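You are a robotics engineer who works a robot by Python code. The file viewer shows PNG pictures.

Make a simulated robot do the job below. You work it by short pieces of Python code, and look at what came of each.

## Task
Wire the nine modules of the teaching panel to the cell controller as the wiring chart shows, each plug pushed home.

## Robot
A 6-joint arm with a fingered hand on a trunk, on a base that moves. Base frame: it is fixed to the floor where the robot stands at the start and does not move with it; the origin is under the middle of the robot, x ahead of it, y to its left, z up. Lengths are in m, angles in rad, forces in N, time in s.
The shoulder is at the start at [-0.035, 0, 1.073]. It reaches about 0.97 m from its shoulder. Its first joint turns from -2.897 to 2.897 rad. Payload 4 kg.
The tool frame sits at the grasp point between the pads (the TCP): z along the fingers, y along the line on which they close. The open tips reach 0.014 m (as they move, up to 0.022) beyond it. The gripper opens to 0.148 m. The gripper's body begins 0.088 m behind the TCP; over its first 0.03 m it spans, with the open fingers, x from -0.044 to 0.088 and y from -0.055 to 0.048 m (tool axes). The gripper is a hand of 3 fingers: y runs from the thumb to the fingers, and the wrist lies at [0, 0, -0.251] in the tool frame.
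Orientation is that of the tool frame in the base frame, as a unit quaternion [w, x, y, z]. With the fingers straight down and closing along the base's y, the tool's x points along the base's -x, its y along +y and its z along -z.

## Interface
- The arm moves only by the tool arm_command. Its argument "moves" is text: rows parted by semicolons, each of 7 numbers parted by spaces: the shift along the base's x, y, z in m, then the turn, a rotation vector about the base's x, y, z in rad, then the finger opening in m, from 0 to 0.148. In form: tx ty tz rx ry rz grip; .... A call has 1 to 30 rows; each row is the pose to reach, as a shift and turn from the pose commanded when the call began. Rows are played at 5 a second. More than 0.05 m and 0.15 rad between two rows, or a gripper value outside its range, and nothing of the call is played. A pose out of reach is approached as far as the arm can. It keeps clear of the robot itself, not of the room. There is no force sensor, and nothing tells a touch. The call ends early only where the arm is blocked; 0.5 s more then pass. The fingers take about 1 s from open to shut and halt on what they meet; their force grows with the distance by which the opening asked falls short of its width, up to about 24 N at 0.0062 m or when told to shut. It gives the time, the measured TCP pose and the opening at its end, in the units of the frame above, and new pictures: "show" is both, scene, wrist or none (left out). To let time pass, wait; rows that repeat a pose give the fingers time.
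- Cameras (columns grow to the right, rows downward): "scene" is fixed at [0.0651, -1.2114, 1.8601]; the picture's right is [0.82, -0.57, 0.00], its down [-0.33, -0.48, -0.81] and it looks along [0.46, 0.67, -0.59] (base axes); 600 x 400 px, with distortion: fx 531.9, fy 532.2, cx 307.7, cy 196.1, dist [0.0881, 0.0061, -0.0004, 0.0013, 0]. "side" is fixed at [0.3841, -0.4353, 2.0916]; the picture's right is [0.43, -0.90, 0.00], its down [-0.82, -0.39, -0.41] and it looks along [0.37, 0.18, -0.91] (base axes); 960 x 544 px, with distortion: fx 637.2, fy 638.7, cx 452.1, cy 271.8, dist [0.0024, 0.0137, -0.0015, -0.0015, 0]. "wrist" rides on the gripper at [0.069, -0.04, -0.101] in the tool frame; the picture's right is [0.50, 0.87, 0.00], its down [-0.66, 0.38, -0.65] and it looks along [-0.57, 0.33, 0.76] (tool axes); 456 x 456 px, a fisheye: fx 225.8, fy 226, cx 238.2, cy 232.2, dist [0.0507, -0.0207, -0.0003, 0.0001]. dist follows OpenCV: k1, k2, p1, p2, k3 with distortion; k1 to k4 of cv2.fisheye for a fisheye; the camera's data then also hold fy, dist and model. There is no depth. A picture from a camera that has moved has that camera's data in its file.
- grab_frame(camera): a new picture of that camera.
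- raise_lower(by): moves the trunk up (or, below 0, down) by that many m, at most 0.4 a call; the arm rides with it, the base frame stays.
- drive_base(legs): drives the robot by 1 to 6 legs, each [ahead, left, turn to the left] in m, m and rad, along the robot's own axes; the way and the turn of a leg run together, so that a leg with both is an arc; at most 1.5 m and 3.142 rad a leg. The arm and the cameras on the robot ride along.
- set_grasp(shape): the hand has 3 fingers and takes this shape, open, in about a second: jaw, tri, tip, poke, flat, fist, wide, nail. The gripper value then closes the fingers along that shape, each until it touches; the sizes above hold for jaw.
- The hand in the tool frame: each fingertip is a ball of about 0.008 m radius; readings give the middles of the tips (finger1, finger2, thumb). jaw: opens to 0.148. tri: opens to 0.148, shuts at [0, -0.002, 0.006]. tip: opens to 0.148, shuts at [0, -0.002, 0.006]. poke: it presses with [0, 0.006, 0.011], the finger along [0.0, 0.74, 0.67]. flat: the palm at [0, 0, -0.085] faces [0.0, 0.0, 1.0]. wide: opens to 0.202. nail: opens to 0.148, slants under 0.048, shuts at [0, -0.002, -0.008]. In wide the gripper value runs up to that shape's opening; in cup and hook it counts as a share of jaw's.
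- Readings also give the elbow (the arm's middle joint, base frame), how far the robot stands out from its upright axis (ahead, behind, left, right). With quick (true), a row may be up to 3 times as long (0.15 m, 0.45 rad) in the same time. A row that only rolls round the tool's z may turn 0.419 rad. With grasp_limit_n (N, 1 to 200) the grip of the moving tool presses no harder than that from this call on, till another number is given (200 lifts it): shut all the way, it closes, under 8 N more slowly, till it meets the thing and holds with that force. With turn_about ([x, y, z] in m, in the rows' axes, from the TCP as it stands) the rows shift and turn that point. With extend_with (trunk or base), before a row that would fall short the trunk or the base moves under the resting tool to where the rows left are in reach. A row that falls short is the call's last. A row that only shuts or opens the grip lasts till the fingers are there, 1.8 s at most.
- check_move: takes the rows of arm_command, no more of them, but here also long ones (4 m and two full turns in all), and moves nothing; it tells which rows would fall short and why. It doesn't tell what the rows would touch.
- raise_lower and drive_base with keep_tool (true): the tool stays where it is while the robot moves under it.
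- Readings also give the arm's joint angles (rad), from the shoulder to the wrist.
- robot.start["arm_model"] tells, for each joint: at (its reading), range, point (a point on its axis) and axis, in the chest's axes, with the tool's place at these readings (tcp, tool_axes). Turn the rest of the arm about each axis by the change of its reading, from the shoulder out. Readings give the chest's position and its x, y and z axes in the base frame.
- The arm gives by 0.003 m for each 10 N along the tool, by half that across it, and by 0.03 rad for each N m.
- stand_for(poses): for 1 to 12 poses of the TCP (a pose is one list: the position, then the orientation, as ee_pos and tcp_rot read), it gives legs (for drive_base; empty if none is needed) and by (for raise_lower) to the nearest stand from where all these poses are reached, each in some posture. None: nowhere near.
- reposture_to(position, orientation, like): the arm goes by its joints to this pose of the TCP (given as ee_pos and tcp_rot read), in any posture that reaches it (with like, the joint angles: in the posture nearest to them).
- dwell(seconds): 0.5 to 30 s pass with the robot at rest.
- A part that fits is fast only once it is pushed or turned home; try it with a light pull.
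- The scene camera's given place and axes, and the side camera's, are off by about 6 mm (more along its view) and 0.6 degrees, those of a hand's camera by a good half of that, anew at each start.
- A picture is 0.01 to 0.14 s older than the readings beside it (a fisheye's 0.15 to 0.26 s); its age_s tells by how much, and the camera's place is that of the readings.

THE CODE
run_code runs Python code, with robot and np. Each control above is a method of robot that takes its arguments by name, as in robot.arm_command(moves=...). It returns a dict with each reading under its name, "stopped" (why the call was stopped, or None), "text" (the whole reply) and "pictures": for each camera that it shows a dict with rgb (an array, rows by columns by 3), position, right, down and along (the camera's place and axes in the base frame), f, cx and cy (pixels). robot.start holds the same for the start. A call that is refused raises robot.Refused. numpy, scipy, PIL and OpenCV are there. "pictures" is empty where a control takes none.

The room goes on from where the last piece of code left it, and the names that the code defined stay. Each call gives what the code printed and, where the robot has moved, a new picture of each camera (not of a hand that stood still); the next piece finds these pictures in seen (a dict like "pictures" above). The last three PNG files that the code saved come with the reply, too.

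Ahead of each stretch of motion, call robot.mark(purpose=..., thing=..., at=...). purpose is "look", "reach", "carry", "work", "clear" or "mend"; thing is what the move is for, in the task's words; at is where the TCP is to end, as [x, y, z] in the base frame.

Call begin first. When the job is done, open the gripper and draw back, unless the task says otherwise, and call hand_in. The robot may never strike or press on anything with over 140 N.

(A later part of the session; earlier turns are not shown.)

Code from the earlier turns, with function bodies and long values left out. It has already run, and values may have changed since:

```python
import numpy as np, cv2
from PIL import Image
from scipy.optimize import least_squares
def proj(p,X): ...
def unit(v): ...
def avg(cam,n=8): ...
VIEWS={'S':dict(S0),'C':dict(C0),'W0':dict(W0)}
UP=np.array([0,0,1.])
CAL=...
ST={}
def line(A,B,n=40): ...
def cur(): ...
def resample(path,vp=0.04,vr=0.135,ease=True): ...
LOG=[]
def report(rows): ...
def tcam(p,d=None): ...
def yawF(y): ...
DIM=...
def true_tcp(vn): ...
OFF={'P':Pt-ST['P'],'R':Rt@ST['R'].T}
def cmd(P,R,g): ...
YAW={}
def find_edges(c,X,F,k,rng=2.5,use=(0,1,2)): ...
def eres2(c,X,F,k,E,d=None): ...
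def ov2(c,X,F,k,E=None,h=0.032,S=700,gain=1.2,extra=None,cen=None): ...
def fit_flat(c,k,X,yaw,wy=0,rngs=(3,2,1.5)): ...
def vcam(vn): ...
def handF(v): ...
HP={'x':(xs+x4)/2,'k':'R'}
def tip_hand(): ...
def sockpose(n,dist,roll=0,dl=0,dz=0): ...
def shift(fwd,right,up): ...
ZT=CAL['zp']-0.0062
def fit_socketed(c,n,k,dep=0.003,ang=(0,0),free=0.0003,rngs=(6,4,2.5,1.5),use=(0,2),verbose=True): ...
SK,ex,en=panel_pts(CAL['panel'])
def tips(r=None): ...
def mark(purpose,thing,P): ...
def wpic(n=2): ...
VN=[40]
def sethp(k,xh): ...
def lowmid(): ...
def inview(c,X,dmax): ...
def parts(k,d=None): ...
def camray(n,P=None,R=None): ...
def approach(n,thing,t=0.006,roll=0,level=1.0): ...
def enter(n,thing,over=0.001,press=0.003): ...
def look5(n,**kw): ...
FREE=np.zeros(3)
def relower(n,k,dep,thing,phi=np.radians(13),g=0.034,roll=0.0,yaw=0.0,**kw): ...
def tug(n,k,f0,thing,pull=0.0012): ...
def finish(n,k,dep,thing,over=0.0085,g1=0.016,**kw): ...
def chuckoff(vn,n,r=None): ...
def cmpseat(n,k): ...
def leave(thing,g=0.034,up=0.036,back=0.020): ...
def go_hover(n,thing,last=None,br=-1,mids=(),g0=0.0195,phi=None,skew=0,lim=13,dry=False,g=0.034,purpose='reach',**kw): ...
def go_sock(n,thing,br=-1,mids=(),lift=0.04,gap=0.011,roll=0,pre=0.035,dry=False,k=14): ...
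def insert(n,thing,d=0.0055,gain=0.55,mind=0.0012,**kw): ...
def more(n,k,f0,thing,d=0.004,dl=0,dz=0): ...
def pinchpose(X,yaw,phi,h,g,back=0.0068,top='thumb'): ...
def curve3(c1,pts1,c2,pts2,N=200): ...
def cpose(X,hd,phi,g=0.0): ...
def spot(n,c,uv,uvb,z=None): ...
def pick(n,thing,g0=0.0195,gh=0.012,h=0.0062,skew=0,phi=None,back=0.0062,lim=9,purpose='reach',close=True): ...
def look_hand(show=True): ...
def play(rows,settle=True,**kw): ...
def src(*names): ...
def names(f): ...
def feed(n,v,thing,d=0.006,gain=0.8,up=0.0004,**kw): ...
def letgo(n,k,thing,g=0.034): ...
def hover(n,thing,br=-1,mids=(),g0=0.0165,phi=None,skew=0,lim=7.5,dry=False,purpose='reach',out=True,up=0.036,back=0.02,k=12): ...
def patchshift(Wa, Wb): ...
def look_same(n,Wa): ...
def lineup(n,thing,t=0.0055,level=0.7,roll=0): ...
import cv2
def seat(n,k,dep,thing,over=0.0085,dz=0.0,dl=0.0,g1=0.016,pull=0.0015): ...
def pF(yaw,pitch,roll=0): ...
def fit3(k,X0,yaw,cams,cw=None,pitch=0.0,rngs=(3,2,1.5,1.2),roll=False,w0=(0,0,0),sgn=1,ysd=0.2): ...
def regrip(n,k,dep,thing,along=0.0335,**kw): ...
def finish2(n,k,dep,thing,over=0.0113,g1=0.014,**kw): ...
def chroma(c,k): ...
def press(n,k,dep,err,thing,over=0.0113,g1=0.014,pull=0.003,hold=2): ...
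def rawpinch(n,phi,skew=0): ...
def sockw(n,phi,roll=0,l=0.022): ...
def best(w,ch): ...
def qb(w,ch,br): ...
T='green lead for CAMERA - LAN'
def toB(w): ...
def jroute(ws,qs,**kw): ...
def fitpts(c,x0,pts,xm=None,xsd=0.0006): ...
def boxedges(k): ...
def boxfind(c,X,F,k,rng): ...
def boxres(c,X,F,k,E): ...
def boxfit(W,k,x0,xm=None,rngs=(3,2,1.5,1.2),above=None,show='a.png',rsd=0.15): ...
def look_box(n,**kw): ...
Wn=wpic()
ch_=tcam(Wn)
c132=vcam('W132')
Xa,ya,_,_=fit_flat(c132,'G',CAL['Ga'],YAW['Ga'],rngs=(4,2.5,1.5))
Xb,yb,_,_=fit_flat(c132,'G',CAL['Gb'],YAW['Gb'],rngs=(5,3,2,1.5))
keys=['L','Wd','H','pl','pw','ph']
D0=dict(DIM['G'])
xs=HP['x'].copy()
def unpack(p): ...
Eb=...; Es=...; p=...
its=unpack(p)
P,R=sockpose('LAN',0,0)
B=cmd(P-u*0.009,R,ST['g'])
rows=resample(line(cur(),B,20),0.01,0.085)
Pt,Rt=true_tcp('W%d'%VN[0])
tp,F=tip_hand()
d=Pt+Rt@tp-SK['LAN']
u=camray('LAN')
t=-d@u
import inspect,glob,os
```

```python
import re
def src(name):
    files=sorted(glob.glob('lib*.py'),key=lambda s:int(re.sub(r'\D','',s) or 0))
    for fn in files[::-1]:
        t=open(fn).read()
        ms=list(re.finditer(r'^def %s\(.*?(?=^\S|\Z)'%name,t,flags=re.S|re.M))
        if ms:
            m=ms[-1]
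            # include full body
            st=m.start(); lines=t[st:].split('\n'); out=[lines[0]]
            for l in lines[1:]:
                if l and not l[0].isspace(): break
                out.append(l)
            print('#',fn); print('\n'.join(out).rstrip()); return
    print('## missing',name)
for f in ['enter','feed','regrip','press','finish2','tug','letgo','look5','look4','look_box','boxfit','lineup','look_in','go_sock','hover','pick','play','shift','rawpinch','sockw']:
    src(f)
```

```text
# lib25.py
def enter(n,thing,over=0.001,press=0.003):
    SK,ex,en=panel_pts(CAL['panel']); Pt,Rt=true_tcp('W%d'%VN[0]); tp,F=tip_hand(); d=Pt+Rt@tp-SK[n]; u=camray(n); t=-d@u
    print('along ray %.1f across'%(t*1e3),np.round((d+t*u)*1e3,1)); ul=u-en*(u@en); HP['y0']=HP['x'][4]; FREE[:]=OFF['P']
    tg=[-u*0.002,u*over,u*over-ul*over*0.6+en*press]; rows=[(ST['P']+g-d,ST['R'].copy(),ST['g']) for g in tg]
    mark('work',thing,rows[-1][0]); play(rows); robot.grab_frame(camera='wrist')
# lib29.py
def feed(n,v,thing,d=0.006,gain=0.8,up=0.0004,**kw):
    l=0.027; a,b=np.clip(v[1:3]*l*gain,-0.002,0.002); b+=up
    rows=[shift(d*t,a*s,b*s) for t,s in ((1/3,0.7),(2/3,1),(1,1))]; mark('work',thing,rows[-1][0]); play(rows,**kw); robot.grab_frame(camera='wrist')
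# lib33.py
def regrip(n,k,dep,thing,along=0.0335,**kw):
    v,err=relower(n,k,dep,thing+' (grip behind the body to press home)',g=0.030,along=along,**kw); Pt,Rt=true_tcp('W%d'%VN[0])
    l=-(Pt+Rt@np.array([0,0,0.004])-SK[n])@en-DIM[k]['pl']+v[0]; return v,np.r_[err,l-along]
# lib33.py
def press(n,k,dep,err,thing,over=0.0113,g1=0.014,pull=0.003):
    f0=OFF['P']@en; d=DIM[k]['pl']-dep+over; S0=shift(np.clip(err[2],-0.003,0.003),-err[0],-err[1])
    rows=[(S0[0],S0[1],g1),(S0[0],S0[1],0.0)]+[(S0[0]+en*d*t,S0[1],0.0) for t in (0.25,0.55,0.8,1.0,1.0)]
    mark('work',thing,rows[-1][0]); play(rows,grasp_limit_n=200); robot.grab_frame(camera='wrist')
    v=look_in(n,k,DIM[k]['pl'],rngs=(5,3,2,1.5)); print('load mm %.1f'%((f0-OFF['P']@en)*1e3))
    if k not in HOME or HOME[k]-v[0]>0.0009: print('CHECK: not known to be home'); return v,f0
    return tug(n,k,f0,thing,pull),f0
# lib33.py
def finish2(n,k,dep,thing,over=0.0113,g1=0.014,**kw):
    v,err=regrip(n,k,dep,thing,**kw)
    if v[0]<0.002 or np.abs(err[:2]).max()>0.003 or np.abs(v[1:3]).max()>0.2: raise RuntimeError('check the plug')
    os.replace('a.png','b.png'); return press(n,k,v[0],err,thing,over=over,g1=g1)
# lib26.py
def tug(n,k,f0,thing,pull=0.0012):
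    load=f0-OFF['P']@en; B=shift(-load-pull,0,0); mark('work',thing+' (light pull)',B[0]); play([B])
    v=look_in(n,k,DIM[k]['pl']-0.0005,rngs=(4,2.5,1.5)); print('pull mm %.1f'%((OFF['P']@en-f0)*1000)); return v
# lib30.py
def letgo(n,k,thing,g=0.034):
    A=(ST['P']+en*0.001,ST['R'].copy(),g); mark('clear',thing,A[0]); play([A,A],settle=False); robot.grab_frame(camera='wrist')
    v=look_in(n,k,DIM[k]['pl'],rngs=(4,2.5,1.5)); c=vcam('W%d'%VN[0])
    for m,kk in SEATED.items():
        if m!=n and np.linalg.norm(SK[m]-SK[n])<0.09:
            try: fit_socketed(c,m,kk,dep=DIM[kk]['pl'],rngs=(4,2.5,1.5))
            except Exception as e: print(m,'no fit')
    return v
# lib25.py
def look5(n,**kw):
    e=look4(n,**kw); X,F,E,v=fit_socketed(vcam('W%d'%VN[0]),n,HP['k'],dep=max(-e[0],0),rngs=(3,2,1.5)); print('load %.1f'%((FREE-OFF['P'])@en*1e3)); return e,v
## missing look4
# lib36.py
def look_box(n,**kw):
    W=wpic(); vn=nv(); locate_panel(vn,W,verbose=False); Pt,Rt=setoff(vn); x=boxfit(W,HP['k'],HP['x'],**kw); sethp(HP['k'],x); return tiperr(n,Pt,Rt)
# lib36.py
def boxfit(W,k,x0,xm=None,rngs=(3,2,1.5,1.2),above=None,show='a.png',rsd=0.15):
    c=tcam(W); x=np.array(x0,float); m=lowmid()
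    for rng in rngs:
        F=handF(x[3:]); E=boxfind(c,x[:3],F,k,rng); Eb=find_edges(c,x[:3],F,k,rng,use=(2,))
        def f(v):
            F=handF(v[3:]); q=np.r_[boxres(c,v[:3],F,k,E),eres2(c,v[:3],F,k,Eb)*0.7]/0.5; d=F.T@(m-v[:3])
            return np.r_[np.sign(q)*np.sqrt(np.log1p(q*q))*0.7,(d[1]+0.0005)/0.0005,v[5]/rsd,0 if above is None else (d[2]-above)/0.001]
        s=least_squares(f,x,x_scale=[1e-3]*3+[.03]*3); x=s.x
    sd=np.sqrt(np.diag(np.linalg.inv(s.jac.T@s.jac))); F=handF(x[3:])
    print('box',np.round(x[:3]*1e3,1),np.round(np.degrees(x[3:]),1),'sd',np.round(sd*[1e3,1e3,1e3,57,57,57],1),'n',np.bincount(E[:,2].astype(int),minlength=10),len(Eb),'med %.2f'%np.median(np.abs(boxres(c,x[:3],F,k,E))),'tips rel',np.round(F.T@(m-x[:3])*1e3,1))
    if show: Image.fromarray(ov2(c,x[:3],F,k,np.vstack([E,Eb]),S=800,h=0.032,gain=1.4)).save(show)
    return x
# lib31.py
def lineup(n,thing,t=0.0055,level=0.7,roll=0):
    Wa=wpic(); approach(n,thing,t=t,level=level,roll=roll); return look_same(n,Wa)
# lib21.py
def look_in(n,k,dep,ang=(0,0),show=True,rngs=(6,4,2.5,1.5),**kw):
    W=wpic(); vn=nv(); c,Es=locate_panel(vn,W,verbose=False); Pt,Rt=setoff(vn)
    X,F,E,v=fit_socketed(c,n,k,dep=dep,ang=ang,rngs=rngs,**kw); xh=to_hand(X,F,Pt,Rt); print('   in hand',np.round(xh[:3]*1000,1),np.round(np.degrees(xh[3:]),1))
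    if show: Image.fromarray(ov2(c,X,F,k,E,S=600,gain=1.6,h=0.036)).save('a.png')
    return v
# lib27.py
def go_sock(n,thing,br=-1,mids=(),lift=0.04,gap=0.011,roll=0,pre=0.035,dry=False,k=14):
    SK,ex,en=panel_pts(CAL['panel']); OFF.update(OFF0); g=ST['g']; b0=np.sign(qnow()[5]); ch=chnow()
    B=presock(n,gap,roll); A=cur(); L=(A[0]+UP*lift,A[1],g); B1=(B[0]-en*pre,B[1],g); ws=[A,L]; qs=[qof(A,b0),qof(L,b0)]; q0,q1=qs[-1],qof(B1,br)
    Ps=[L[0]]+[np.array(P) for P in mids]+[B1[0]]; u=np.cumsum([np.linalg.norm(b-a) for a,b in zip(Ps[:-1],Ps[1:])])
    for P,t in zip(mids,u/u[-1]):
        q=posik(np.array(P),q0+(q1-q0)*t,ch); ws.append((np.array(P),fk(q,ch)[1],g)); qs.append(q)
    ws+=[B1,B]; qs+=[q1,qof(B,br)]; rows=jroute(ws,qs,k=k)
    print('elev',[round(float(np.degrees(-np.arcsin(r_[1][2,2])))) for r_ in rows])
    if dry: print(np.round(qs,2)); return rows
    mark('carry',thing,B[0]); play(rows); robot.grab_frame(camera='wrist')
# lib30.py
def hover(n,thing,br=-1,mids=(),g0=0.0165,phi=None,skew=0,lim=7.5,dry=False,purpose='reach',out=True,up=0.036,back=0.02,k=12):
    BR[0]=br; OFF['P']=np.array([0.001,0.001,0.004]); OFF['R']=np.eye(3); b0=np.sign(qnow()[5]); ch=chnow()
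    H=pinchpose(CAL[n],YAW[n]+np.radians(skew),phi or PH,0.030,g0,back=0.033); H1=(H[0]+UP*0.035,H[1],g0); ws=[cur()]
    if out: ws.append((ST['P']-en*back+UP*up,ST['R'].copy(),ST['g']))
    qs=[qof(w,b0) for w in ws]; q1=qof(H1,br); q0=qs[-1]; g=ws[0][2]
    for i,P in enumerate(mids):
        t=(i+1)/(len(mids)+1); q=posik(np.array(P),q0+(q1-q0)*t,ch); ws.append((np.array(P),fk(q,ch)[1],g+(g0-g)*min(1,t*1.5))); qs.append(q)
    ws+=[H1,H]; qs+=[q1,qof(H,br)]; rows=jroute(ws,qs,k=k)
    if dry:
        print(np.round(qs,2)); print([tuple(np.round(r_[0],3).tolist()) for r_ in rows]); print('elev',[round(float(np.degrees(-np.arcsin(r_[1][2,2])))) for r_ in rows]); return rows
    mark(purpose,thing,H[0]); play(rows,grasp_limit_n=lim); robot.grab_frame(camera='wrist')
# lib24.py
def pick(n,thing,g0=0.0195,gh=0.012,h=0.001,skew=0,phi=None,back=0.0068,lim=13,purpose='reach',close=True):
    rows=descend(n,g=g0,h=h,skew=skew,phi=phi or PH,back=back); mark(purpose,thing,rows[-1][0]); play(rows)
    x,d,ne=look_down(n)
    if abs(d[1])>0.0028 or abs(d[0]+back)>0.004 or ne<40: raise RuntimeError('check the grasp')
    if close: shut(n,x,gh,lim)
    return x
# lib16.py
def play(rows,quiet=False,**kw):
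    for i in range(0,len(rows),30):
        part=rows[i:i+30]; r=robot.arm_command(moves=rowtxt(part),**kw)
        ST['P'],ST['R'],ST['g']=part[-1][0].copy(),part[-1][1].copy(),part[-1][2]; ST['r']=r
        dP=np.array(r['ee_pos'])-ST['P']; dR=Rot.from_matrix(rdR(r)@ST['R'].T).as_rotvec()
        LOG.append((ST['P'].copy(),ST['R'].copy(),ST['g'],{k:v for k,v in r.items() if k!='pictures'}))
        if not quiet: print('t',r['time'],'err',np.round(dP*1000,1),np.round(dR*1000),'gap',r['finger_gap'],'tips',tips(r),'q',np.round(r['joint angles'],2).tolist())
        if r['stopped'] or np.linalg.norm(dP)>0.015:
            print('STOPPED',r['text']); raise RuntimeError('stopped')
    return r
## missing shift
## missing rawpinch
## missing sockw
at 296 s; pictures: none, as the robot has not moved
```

```python
for f in ['relower','approach','look_same','tiperr','look_down','look_table','shut','descend','presock','sockpose','spot','remeasure','mark','jroute']:
    src(f)
e=look_box('LAN'); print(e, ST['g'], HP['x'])
Image.fromarray(wpic()['rgb'] if isinstance(wpic(),dict) else wpic()).resize((912,912)).save('b.png')
```

```text
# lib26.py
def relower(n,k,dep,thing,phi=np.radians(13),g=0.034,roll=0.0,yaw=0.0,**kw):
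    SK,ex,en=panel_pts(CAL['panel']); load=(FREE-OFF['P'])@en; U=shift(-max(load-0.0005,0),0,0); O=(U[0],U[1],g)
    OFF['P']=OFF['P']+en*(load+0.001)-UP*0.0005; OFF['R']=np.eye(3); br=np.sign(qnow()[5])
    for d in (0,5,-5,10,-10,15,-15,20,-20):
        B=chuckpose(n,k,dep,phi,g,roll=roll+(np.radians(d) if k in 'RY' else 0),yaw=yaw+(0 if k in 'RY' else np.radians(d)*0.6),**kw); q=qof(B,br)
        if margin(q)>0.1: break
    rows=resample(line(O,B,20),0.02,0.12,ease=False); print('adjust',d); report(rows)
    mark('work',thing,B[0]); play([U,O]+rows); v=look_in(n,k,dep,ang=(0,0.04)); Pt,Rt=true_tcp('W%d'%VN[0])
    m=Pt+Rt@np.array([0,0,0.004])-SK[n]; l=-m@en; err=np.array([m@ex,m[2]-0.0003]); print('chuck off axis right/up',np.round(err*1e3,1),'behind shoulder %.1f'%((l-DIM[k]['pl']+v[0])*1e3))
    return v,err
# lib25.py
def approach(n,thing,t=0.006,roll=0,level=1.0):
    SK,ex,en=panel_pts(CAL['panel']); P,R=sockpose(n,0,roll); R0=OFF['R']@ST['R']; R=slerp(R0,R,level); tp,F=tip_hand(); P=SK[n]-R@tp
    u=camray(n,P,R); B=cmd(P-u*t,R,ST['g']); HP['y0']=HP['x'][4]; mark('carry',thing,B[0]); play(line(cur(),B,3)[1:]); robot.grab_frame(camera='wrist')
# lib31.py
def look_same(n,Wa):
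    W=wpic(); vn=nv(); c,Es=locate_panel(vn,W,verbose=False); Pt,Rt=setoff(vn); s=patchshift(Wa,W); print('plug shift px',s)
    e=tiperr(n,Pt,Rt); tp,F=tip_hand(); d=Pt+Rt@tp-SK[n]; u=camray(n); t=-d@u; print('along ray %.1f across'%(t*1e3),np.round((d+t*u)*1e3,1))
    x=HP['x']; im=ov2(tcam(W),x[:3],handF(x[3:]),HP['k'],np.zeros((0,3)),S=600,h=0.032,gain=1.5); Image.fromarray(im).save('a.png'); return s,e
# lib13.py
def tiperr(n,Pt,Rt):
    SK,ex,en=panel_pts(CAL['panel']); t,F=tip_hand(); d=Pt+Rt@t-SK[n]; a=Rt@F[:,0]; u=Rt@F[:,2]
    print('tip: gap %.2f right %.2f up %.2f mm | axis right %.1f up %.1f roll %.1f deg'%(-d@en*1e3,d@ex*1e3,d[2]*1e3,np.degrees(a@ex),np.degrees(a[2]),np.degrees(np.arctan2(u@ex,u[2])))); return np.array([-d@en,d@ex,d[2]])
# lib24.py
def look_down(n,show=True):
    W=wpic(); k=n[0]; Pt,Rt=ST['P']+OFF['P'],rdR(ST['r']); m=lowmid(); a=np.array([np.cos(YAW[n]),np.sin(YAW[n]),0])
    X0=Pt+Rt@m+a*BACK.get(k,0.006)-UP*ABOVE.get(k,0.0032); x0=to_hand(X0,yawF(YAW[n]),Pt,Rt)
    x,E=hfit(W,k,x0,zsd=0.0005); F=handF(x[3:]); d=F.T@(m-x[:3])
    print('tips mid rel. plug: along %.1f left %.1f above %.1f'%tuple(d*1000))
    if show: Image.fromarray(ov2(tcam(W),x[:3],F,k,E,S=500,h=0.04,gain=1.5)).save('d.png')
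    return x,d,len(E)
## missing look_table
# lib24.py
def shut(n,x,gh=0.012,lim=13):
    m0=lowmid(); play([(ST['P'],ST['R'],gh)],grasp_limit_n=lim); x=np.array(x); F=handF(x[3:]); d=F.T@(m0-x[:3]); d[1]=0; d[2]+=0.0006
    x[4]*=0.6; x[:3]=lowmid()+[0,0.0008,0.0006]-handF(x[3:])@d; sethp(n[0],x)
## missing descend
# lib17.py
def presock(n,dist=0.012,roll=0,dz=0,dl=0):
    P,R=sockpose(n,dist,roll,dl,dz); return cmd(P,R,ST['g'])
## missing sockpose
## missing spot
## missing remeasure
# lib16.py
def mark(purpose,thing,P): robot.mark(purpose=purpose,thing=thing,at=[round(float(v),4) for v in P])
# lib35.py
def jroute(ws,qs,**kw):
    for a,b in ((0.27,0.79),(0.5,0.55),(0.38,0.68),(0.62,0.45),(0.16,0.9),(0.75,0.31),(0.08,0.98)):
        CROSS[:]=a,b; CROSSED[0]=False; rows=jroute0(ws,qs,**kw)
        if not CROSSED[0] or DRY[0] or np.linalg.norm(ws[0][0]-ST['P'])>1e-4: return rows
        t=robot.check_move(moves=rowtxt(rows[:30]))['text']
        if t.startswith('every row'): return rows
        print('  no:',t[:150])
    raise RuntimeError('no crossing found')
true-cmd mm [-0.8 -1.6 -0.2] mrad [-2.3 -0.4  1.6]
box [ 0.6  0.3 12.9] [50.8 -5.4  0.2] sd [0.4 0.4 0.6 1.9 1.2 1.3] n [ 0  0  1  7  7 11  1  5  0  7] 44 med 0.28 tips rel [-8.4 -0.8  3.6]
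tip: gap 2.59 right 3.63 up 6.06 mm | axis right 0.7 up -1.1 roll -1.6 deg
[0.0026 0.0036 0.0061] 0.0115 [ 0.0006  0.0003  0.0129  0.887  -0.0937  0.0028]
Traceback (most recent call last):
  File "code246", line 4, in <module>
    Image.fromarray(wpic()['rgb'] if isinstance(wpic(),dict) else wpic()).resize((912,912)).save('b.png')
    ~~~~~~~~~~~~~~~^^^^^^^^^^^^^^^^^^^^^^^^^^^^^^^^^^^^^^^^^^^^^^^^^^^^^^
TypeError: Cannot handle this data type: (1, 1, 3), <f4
at 296 s; pictures: a.png
```

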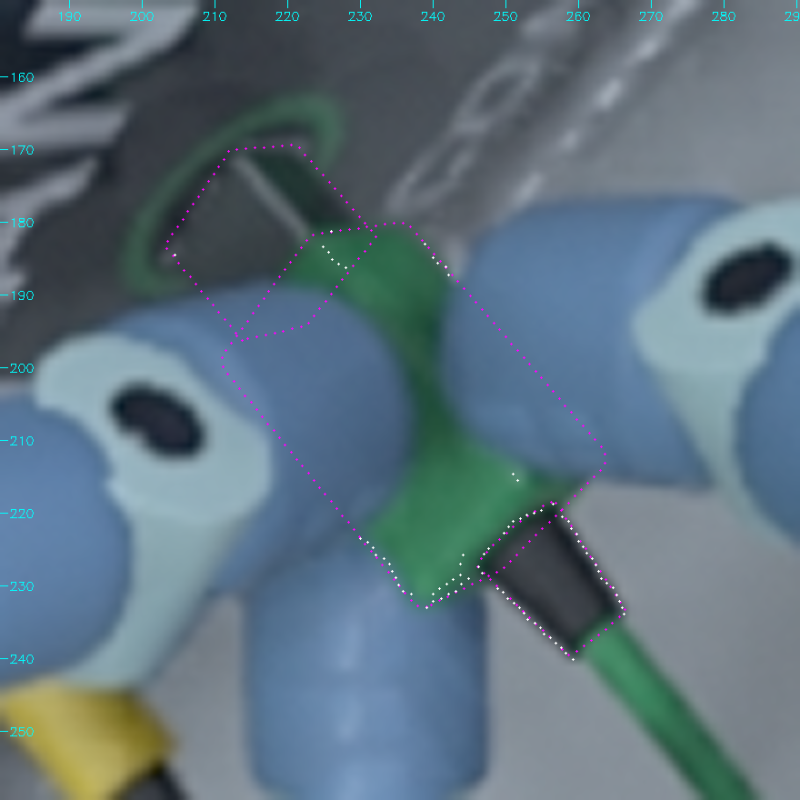

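```python
enter('LAN',T,over=0.0004,press=0.0035)
e=look_box('LAN'); print('load %.1f'%((FREE-OFF['P'])@en*1e3))
os.replace('a.png','b.png')
X,F,E,v=fit_socketed(vcam('W%d'%VN[0]),'LAN','G',dep=max(-e[0],0),rngs=(3,2,1.5))
Image.fromarray(ov2(vcam('W%d'%VN[0]),X,F,'G',E,S=700,gain=1.6,h=0.036)).save('a.png')
```

```text
along ray 7.5 across [ 0.5 -0.2  0.1]
t 296.5 err [-2.  -0.9  0.6] [-3. -3.  1.] gap 0.0142 tips [[14.0, 6.5, 5.5], [-14.3, 4.4, 5.7], [0.0, -7.8, 3.3]] q [0.26, 0.74, 0.0, 1.29, 0.75, 0.42, 2.09]
true-cmd mm [-4.1 -2.5  0.8] mrad [-3.8 -1.4  0.4]
box [ 0.3  0.9 13.4] [52.6 -7.1  1.1] sd [0.3 0.2 0.5 1.  0.7 0.9] n [ 1  5  0 22  5 12  2  6  0  7] 46 med 0.22 tips rel [-8.3 -0.5  3.5]
tip: gap -0.11 right 1.09 up 0.91 mm | axis right 2.4 up 0.8 roll -0.7 deg
load 3.3
LAN depth -0.02 (sd 0.25) shoulder gap 10.94 | axis right 1.3 up -0.6 | off 0.22 -0.09 | n 58 med 0.17
at 297 s; pictures: scene, wrist, side, b.png, a.png
```

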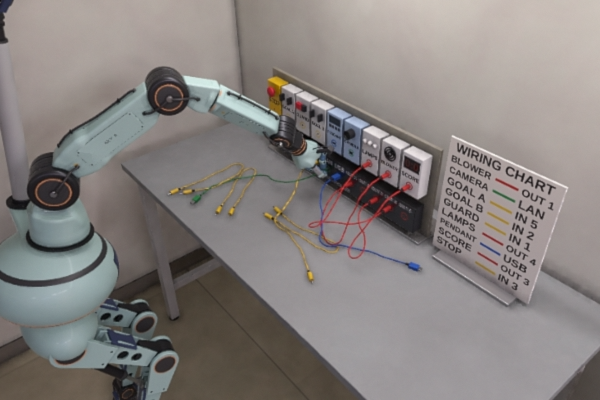

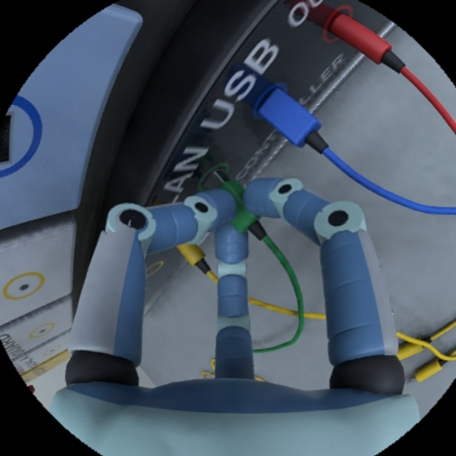

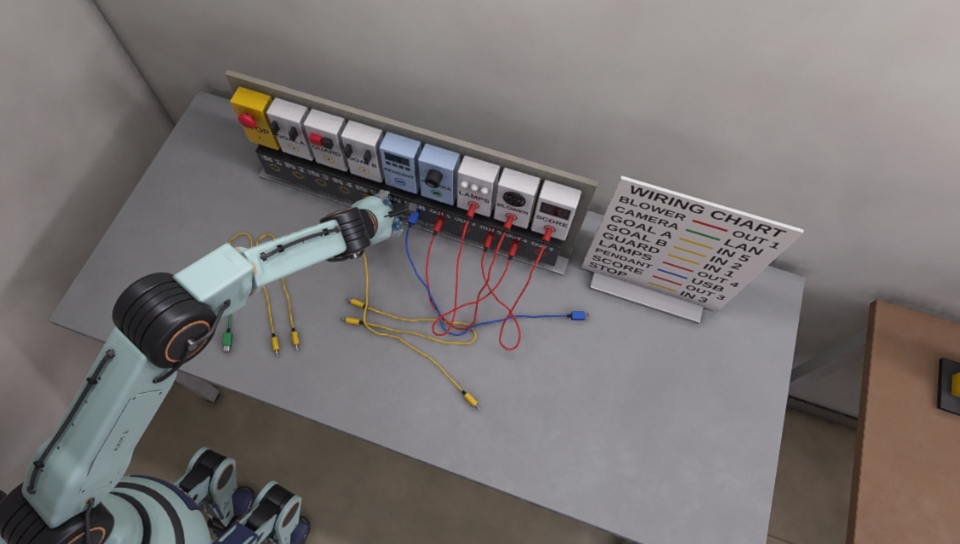

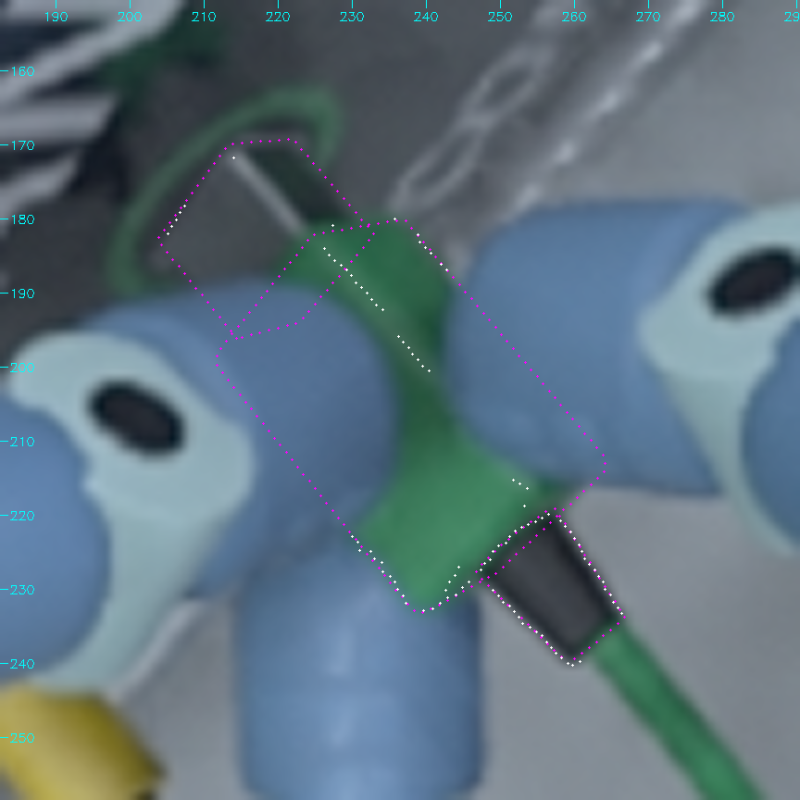

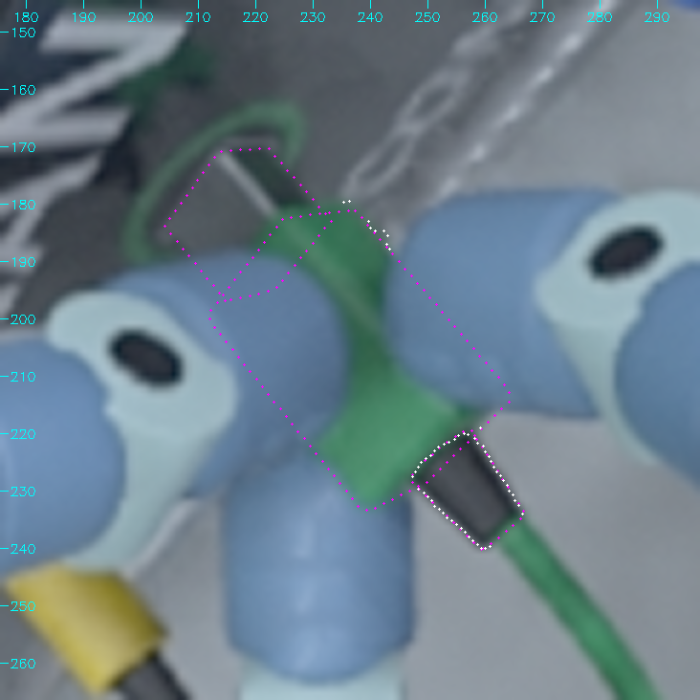

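```python
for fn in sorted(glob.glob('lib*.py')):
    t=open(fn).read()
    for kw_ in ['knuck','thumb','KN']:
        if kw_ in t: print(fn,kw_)
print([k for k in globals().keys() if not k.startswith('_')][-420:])
for P_,R_,g_,r_ in LOG[-4:]:
    print(np.round((np.array(r_['ee_pos'])-P_)*1e3,2), r_['finger_gap'], tips(r_))
print(ST['r']['text'])
```

```text
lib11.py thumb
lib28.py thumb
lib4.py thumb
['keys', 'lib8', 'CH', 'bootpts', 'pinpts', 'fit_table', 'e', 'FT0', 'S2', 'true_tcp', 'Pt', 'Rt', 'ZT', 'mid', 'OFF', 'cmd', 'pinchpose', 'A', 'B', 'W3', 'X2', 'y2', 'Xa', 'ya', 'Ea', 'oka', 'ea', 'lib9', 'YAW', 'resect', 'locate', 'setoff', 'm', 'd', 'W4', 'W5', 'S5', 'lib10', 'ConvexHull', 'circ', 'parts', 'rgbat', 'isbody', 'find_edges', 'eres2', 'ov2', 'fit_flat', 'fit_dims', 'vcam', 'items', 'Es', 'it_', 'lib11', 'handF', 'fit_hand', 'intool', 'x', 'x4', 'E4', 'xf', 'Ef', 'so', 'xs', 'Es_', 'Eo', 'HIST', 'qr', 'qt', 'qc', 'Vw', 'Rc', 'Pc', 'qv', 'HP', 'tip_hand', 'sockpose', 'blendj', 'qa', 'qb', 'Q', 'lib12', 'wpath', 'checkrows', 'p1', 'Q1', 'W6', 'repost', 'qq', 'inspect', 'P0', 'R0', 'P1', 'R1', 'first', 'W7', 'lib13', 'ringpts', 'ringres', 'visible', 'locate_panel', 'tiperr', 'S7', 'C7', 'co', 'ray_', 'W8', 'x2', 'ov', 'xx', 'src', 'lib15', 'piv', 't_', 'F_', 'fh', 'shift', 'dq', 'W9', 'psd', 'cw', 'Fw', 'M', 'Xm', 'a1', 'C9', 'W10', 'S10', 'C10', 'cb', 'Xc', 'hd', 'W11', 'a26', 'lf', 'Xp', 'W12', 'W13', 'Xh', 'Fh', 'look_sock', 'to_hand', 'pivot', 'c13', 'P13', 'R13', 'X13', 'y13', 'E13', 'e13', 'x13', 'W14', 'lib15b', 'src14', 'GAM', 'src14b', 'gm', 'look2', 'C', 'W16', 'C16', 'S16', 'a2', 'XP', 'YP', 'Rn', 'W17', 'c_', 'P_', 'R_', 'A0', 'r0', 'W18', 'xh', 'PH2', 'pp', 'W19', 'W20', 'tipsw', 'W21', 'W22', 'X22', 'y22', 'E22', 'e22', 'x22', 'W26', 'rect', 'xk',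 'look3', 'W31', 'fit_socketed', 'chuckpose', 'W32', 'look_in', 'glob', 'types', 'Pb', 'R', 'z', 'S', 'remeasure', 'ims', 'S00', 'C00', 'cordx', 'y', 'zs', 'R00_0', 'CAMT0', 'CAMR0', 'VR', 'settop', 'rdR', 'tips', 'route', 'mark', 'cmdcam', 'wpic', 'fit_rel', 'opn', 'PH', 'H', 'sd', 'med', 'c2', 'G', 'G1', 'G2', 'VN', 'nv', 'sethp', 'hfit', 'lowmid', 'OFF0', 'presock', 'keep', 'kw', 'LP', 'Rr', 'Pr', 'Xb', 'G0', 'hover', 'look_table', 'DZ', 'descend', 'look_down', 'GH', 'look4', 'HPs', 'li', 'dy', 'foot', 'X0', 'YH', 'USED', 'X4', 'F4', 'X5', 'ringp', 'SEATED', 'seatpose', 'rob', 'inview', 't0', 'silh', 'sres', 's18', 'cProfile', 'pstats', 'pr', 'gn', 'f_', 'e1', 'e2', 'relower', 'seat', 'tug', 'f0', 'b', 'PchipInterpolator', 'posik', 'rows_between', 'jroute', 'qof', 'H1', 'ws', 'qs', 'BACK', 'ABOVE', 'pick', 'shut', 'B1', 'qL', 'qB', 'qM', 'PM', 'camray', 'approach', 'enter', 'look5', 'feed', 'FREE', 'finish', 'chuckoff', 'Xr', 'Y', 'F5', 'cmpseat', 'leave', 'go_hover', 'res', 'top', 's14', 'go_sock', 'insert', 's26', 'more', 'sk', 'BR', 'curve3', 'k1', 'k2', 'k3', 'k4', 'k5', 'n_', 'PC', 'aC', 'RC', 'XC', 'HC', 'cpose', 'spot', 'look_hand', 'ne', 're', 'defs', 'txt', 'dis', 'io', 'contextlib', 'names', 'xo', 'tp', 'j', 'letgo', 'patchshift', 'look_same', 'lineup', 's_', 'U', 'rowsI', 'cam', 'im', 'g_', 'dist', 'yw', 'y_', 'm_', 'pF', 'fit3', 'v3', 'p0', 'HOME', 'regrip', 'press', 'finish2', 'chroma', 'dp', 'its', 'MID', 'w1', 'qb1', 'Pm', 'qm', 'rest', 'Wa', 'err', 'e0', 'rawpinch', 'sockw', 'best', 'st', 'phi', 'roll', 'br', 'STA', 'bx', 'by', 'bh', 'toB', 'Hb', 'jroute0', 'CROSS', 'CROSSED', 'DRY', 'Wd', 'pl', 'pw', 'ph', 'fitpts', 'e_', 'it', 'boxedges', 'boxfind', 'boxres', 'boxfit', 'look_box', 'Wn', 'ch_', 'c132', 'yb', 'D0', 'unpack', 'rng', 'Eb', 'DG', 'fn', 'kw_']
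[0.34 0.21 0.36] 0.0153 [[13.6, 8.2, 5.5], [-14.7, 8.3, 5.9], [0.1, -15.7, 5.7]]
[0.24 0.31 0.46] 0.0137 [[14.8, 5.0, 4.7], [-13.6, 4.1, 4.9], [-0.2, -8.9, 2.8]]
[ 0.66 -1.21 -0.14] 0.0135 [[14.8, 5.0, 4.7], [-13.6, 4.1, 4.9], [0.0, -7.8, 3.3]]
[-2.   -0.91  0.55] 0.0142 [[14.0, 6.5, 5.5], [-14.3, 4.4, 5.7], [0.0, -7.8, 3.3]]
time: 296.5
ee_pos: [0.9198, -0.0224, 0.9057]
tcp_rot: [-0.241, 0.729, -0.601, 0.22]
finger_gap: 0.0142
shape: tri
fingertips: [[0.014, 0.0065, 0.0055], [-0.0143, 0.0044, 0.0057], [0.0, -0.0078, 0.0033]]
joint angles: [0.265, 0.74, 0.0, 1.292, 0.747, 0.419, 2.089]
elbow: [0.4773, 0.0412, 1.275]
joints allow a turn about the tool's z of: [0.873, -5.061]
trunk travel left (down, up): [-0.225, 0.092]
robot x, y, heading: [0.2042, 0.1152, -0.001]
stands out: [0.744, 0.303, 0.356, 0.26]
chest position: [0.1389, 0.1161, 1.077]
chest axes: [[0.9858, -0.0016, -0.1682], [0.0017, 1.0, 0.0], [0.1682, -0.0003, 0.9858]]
at 297 s; pictures: none, as the robot has not moved
```

```python
src('rect'); src('ringpts'); src('locate_panel'); src('fit_socketed'); src('camray'); src('tip_hand')
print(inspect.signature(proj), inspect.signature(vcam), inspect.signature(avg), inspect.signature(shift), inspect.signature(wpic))
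def facerect(c,n,h=0.016,S=800,gain=2.5,dn=0.0):
    u=np.linspace(-h,h,S); U_,V_=np.meshgrid(u,-u); P=SK[n]+U_[...,None]*ex+V_[...,None]*UP-dn*en
    uv=proj(c,P.reshape(-1,3)).reshape(S,S,2).astype(np.float32)
    im=cv2.remap(np.asarray(c['rgb'],np.float32),uv[...,0],uv[...,1],cv2.INTER_CUBIC); im=np.clip(im*gain,0,255).astype(np.uint8).copy()
    for t in np.arange(-14,15,2):
        p=int((t*1e-3+h)/(2*h)*S); cv2.line(im,(p,0),(p,8),(0,255,255),1); cv2.putText(im,str(t),(p-8,20),0,0.35,(0,255,255)); cv2.line(im,(0,p),(8,p),(0,255,255),1); cv2.putText(im,str(-t),(10,p+4),0,0.35,(0,255,255))
    cv2.drawMarker(im,(S//2,S//2),(255,0,255),cv2.MARKER_CROSS,12,1)
    return im
c=vcam('W%d'%VN[0]); print(c.keys())
Image.fromarray(facerect(c,'LAN')).save('a.png')
```

```text
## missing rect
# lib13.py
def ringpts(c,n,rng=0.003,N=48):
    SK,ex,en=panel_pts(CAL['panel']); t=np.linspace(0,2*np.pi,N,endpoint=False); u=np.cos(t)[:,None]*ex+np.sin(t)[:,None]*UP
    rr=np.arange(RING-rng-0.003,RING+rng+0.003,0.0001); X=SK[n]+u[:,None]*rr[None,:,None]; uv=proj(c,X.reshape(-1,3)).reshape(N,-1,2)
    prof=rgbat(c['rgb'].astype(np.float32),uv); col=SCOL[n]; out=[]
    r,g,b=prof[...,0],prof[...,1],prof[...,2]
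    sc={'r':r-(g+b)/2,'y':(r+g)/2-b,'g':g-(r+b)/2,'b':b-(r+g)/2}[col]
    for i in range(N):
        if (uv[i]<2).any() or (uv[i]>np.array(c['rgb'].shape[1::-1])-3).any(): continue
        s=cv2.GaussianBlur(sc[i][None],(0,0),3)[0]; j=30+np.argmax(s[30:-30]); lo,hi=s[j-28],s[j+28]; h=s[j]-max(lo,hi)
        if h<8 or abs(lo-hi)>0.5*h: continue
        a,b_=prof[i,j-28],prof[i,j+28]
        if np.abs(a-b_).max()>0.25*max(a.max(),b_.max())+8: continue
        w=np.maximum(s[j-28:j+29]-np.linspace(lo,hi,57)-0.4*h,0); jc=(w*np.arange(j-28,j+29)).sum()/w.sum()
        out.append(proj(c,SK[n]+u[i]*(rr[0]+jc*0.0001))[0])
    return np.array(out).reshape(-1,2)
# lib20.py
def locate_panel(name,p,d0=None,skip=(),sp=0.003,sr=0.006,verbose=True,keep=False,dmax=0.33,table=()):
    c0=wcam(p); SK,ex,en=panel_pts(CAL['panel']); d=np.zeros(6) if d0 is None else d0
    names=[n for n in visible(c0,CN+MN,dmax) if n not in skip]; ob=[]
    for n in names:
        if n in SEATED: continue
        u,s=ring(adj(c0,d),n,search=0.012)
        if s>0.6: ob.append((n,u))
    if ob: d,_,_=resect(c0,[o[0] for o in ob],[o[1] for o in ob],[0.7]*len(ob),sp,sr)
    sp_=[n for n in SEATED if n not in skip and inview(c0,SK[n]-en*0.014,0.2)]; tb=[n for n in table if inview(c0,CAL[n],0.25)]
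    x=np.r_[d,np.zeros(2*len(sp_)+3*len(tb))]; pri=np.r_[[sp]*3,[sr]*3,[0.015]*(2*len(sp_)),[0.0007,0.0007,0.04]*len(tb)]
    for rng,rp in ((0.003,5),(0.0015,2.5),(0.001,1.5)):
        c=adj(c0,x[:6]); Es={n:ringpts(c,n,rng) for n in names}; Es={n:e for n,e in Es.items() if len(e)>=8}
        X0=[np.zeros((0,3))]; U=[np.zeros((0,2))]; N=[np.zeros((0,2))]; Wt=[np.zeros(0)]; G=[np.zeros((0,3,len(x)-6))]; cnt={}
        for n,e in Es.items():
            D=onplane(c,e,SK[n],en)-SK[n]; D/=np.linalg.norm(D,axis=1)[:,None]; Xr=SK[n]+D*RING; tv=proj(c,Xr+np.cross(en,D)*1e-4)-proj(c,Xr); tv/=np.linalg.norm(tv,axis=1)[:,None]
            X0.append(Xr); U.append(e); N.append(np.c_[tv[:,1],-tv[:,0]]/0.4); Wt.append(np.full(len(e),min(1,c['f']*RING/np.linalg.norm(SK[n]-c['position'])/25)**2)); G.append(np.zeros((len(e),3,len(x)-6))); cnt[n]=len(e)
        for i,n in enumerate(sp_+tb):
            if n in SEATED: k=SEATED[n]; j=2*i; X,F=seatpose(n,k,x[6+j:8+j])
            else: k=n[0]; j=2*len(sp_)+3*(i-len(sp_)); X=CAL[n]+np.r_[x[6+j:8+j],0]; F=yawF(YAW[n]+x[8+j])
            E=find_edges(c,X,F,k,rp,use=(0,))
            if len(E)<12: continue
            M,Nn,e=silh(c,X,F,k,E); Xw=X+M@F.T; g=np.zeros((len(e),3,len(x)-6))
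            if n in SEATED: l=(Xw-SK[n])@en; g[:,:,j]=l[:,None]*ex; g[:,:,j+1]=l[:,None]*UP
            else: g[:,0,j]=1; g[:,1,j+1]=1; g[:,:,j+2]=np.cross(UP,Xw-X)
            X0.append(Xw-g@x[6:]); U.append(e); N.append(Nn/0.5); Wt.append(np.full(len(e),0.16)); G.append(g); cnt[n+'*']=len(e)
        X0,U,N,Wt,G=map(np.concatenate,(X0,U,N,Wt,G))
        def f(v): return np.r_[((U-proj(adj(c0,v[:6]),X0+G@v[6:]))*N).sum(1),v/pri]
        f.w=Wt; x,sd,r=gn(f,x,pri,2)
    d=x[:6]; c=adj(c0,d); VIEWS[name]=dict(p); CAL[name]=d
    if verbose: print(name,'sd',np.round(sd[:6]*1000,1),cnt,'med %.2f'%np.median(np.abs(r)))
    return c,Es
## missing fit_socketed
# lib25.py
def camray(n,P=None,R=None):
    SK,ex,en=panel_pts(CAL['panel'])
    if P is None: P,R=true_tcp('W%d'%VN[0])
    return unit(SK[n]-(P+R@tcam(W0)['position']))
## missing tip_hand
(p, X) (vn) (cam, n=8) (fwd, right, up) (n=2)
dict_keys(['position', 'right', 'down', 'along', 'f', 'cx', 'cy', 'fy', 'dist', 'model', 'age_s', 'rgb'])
at 297 s; pictures: a.png
```

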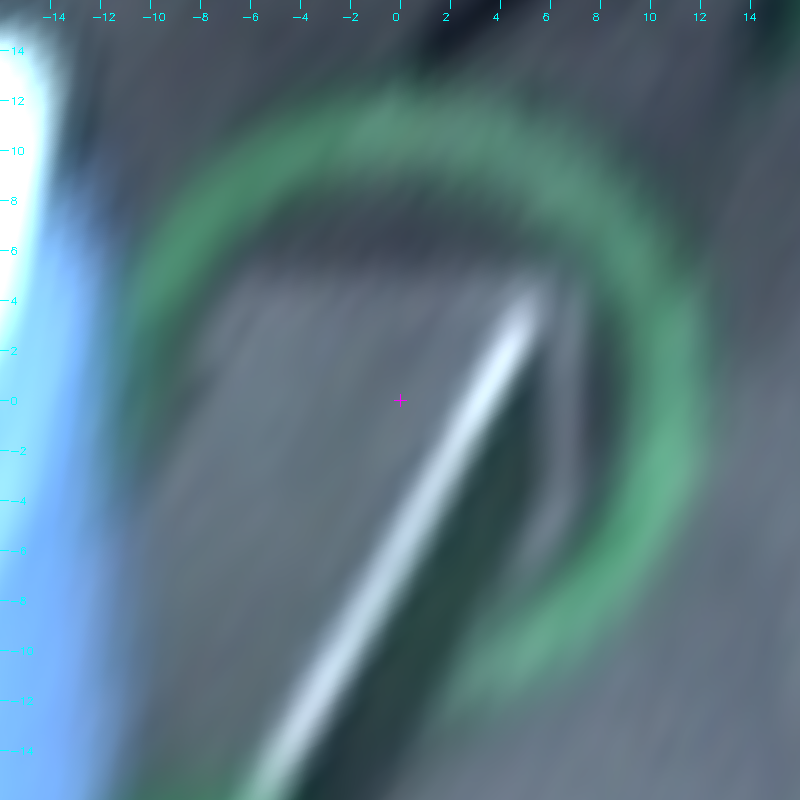

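```python
out=[]
for i in range(VN[0],max(VN[0]-140,0),-1):
    vn='W%d'%i
    if vn not in VIEWS or vn not in CAL: continue
    try:
        c=vcam(vn)
        if not inview(c,SK['LAN'],0.2): continue
        d=SK['LAN']-c['position']; out.append((i,round(np.linalg.norm(d),3),round(float(np.degrees(np.arcsin(unit(d)@en))))))
    except Exception as e: pass
print(out)
sel=[o[0] for o in sorted(out,key=lambda o:-np.sin(np.radians(o[2]))/o[1])[:4]]+[VN[0]-3,VN[0]-4]
ims=[facerect(vcam('W%d'%i),'LAN',S=400) for i in sel]; print(sel)
Image.fromarray(np.vstack([np.hstack(ims[:3]),np.hstack(ims[3:])])).save('a.png')
```

```text
[(138, np.float64(0.14), 24), (137, np.float64(0.147), 24), (136, np.float64(0.147), 24), (135, np.float64(0.154), 42), (134, np.float64(0.154), 42), (133, np.float64(0.154), 41), (130, np.float64(0.186), 44), (129, np.float64(0.186), 44), (128, np.float64(0.184), 44), (127, np.float64(0.185), 44), (126, np.float64(0.181), 43), (125, np.float64(0.186), 44), (124, np.float64(0.171), 25), (123, np.float64(0.172), 25), (122, np.float64(0.173), 26), (121, np.float64(0.179), 28), (120, np.float64(0.182), 31), (117, np.float64(0.136), 64), (116, np.float64(0.136), 64), (115, np.float64(0.137), 65), (114, np.float64(0.141), 66), (113, np.float64(0.126), 41), (112, np.float64(0.13), 43), (111, np.float64(0.138), 44), (110, np.float64(0.141), 49), (39, np.float64(0.194), 70), (38, np.float64(0.198), 65)]
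[115, 117, 116, 114, 135, 134]
at 297 s; pictures: a.png
```

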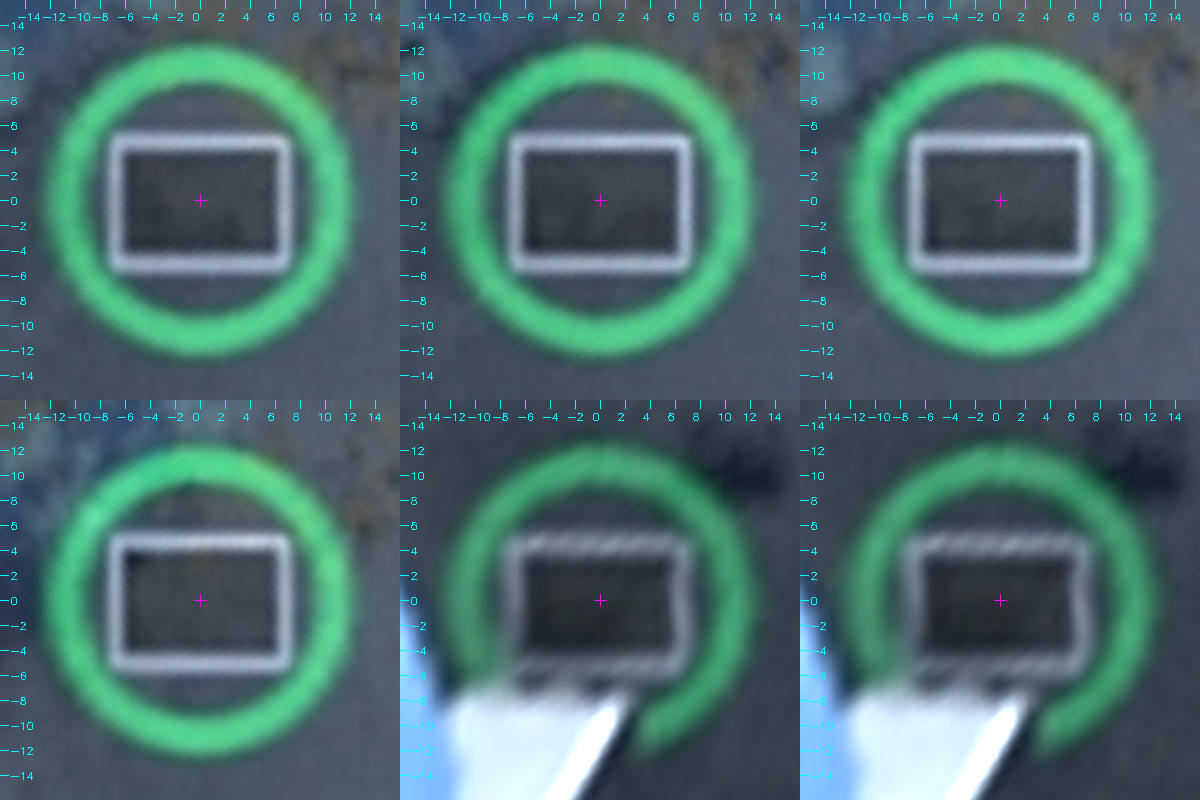

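```python
feed('LAN',v,T,d=0.004,gain=0.5,up=-0.0003,grasp_limit_n=11)
def lookb(n):
    e=look_box(n,show='b.png'); print('load %.1f'%((FREE-OFF['P'])@en*1e3)); c=vcam('W%d'%VN[0])
    X,F,E,v=fit_socketed(c,n,HP['k'],dep=max(-e[0],0),rngs=(3,2,1.5)); Image.fromarray(facerect(c,n,S=600)).save('a.png'); return e,v
e,v=lookb('LAN')
```

```text
t 297.3 err [-1.6 -2.3  1.1] [-3. -3.  1.] gap 0.0144 tips [[14.0, 6.5, 5.5], [-14.3, 4.4, 5.7], [-0.4, -8.5, 2.1]] q [0.26, 0.75, 0.0, 1.28, 0.74, 0.42, 2.11]
true-cmd mm [-4.2 -2.5  1.6] mrad [-2.8 -2.2  1.5]
box [-0.1  2.  13.9] [51.9 -6.1  0. ] sd [0.4 0.4 0.6 1.7 1.  1. ] n [ 7  0  1 21  4 12  1  5  0  7] 46 med 0.20 tips rel [-7.8 -0.7  4.5]
tip: gap -3.42 right 0.56 up -0.16 mm | axis right 1.4 up 0.2 roll -1.7 deg
load 3.5
LAN depth 3.31 (sd 0.23) shoulder gap 7.60 | axis right 0.7 up -0.4 | off 0.23 -0.10 | n 57 med 0.11
at 297 s; pictures: scene, wrist, side, b.png, a.png
```

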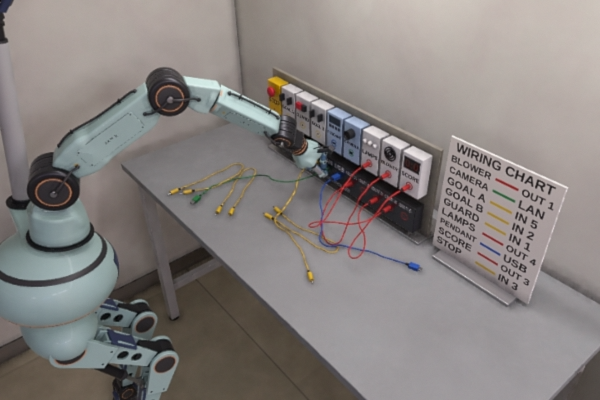

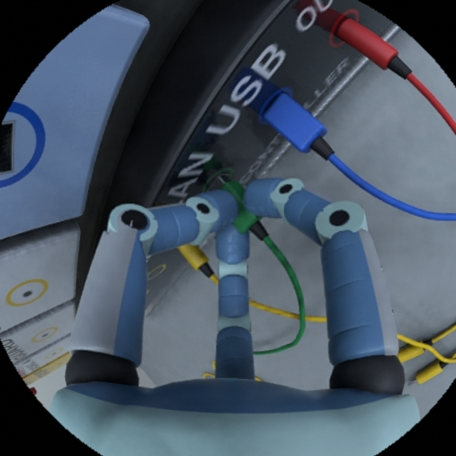

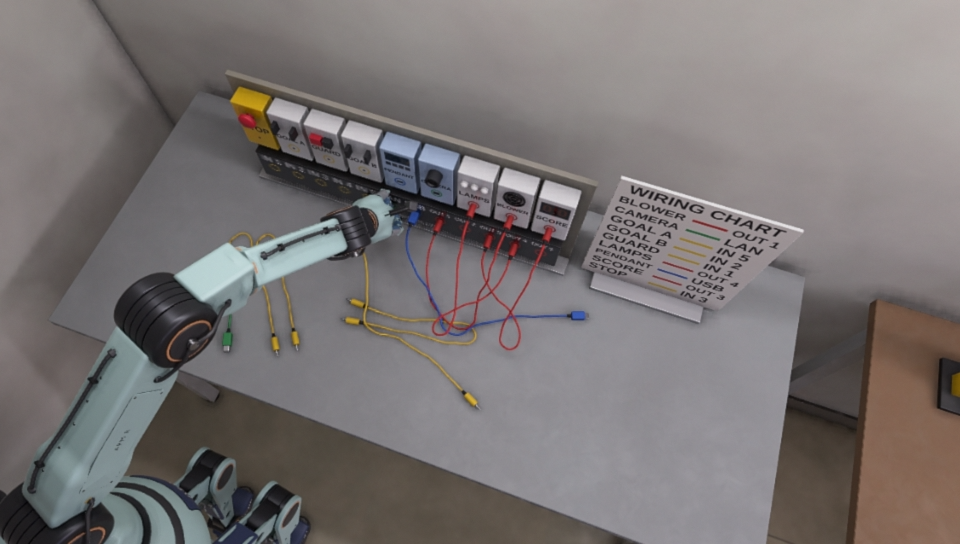

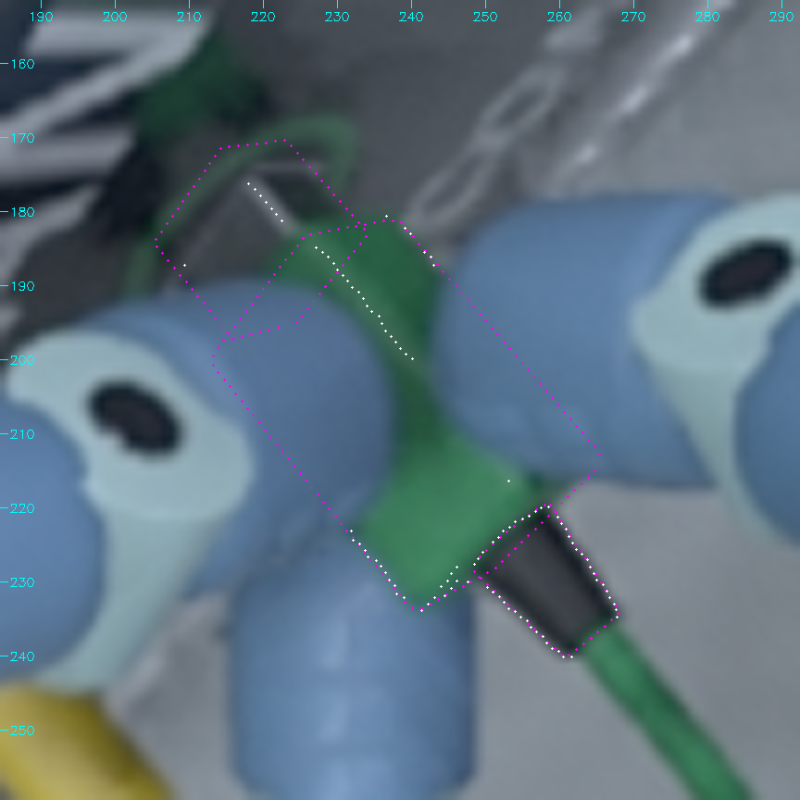

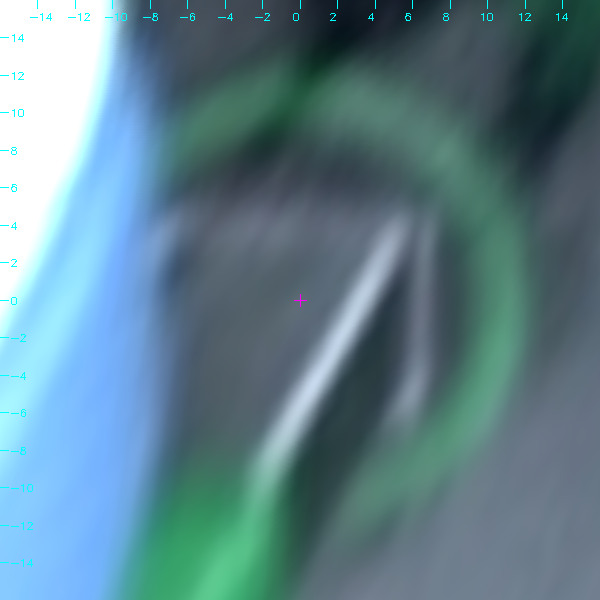

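```python
feed('LAN',v,T,d=0.003,gain=0.5,up=-0.0001,grasp_limit_n=11)
e,v=lookb('LAN')
src('chuckpose')
```

```text
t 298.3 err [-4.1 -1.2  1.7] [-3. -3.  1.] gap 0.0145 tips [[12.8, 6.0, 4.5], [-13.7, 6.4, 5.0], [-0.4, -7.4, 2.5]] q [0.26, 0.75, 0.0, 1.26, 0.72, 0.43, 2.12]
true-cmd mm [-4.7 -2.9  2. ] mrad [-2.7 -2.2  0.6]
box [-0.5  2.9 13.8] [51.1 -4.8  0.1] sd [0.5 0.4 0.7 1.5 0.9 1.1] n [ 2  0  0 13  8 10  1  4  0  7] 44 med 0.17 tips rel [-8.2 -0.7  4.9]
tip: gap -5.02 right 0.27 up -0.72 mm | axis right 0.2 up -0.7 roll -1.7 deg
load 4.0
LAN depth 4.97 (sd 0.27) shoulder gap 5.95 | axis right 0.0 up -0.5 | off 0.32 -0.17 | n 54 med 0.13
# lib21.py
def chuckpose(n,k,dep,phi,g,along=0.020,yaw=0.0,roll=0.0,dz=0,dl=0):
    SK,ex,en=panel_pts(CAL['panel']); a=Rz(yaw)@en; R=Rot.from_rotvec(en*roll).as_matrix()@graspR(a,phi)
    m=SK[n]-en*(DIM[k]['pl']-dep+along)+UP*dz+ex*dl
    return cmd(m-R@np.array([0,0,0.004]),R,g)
at 298 s; pictures: scene, wrist, side, b.png, a.png
```

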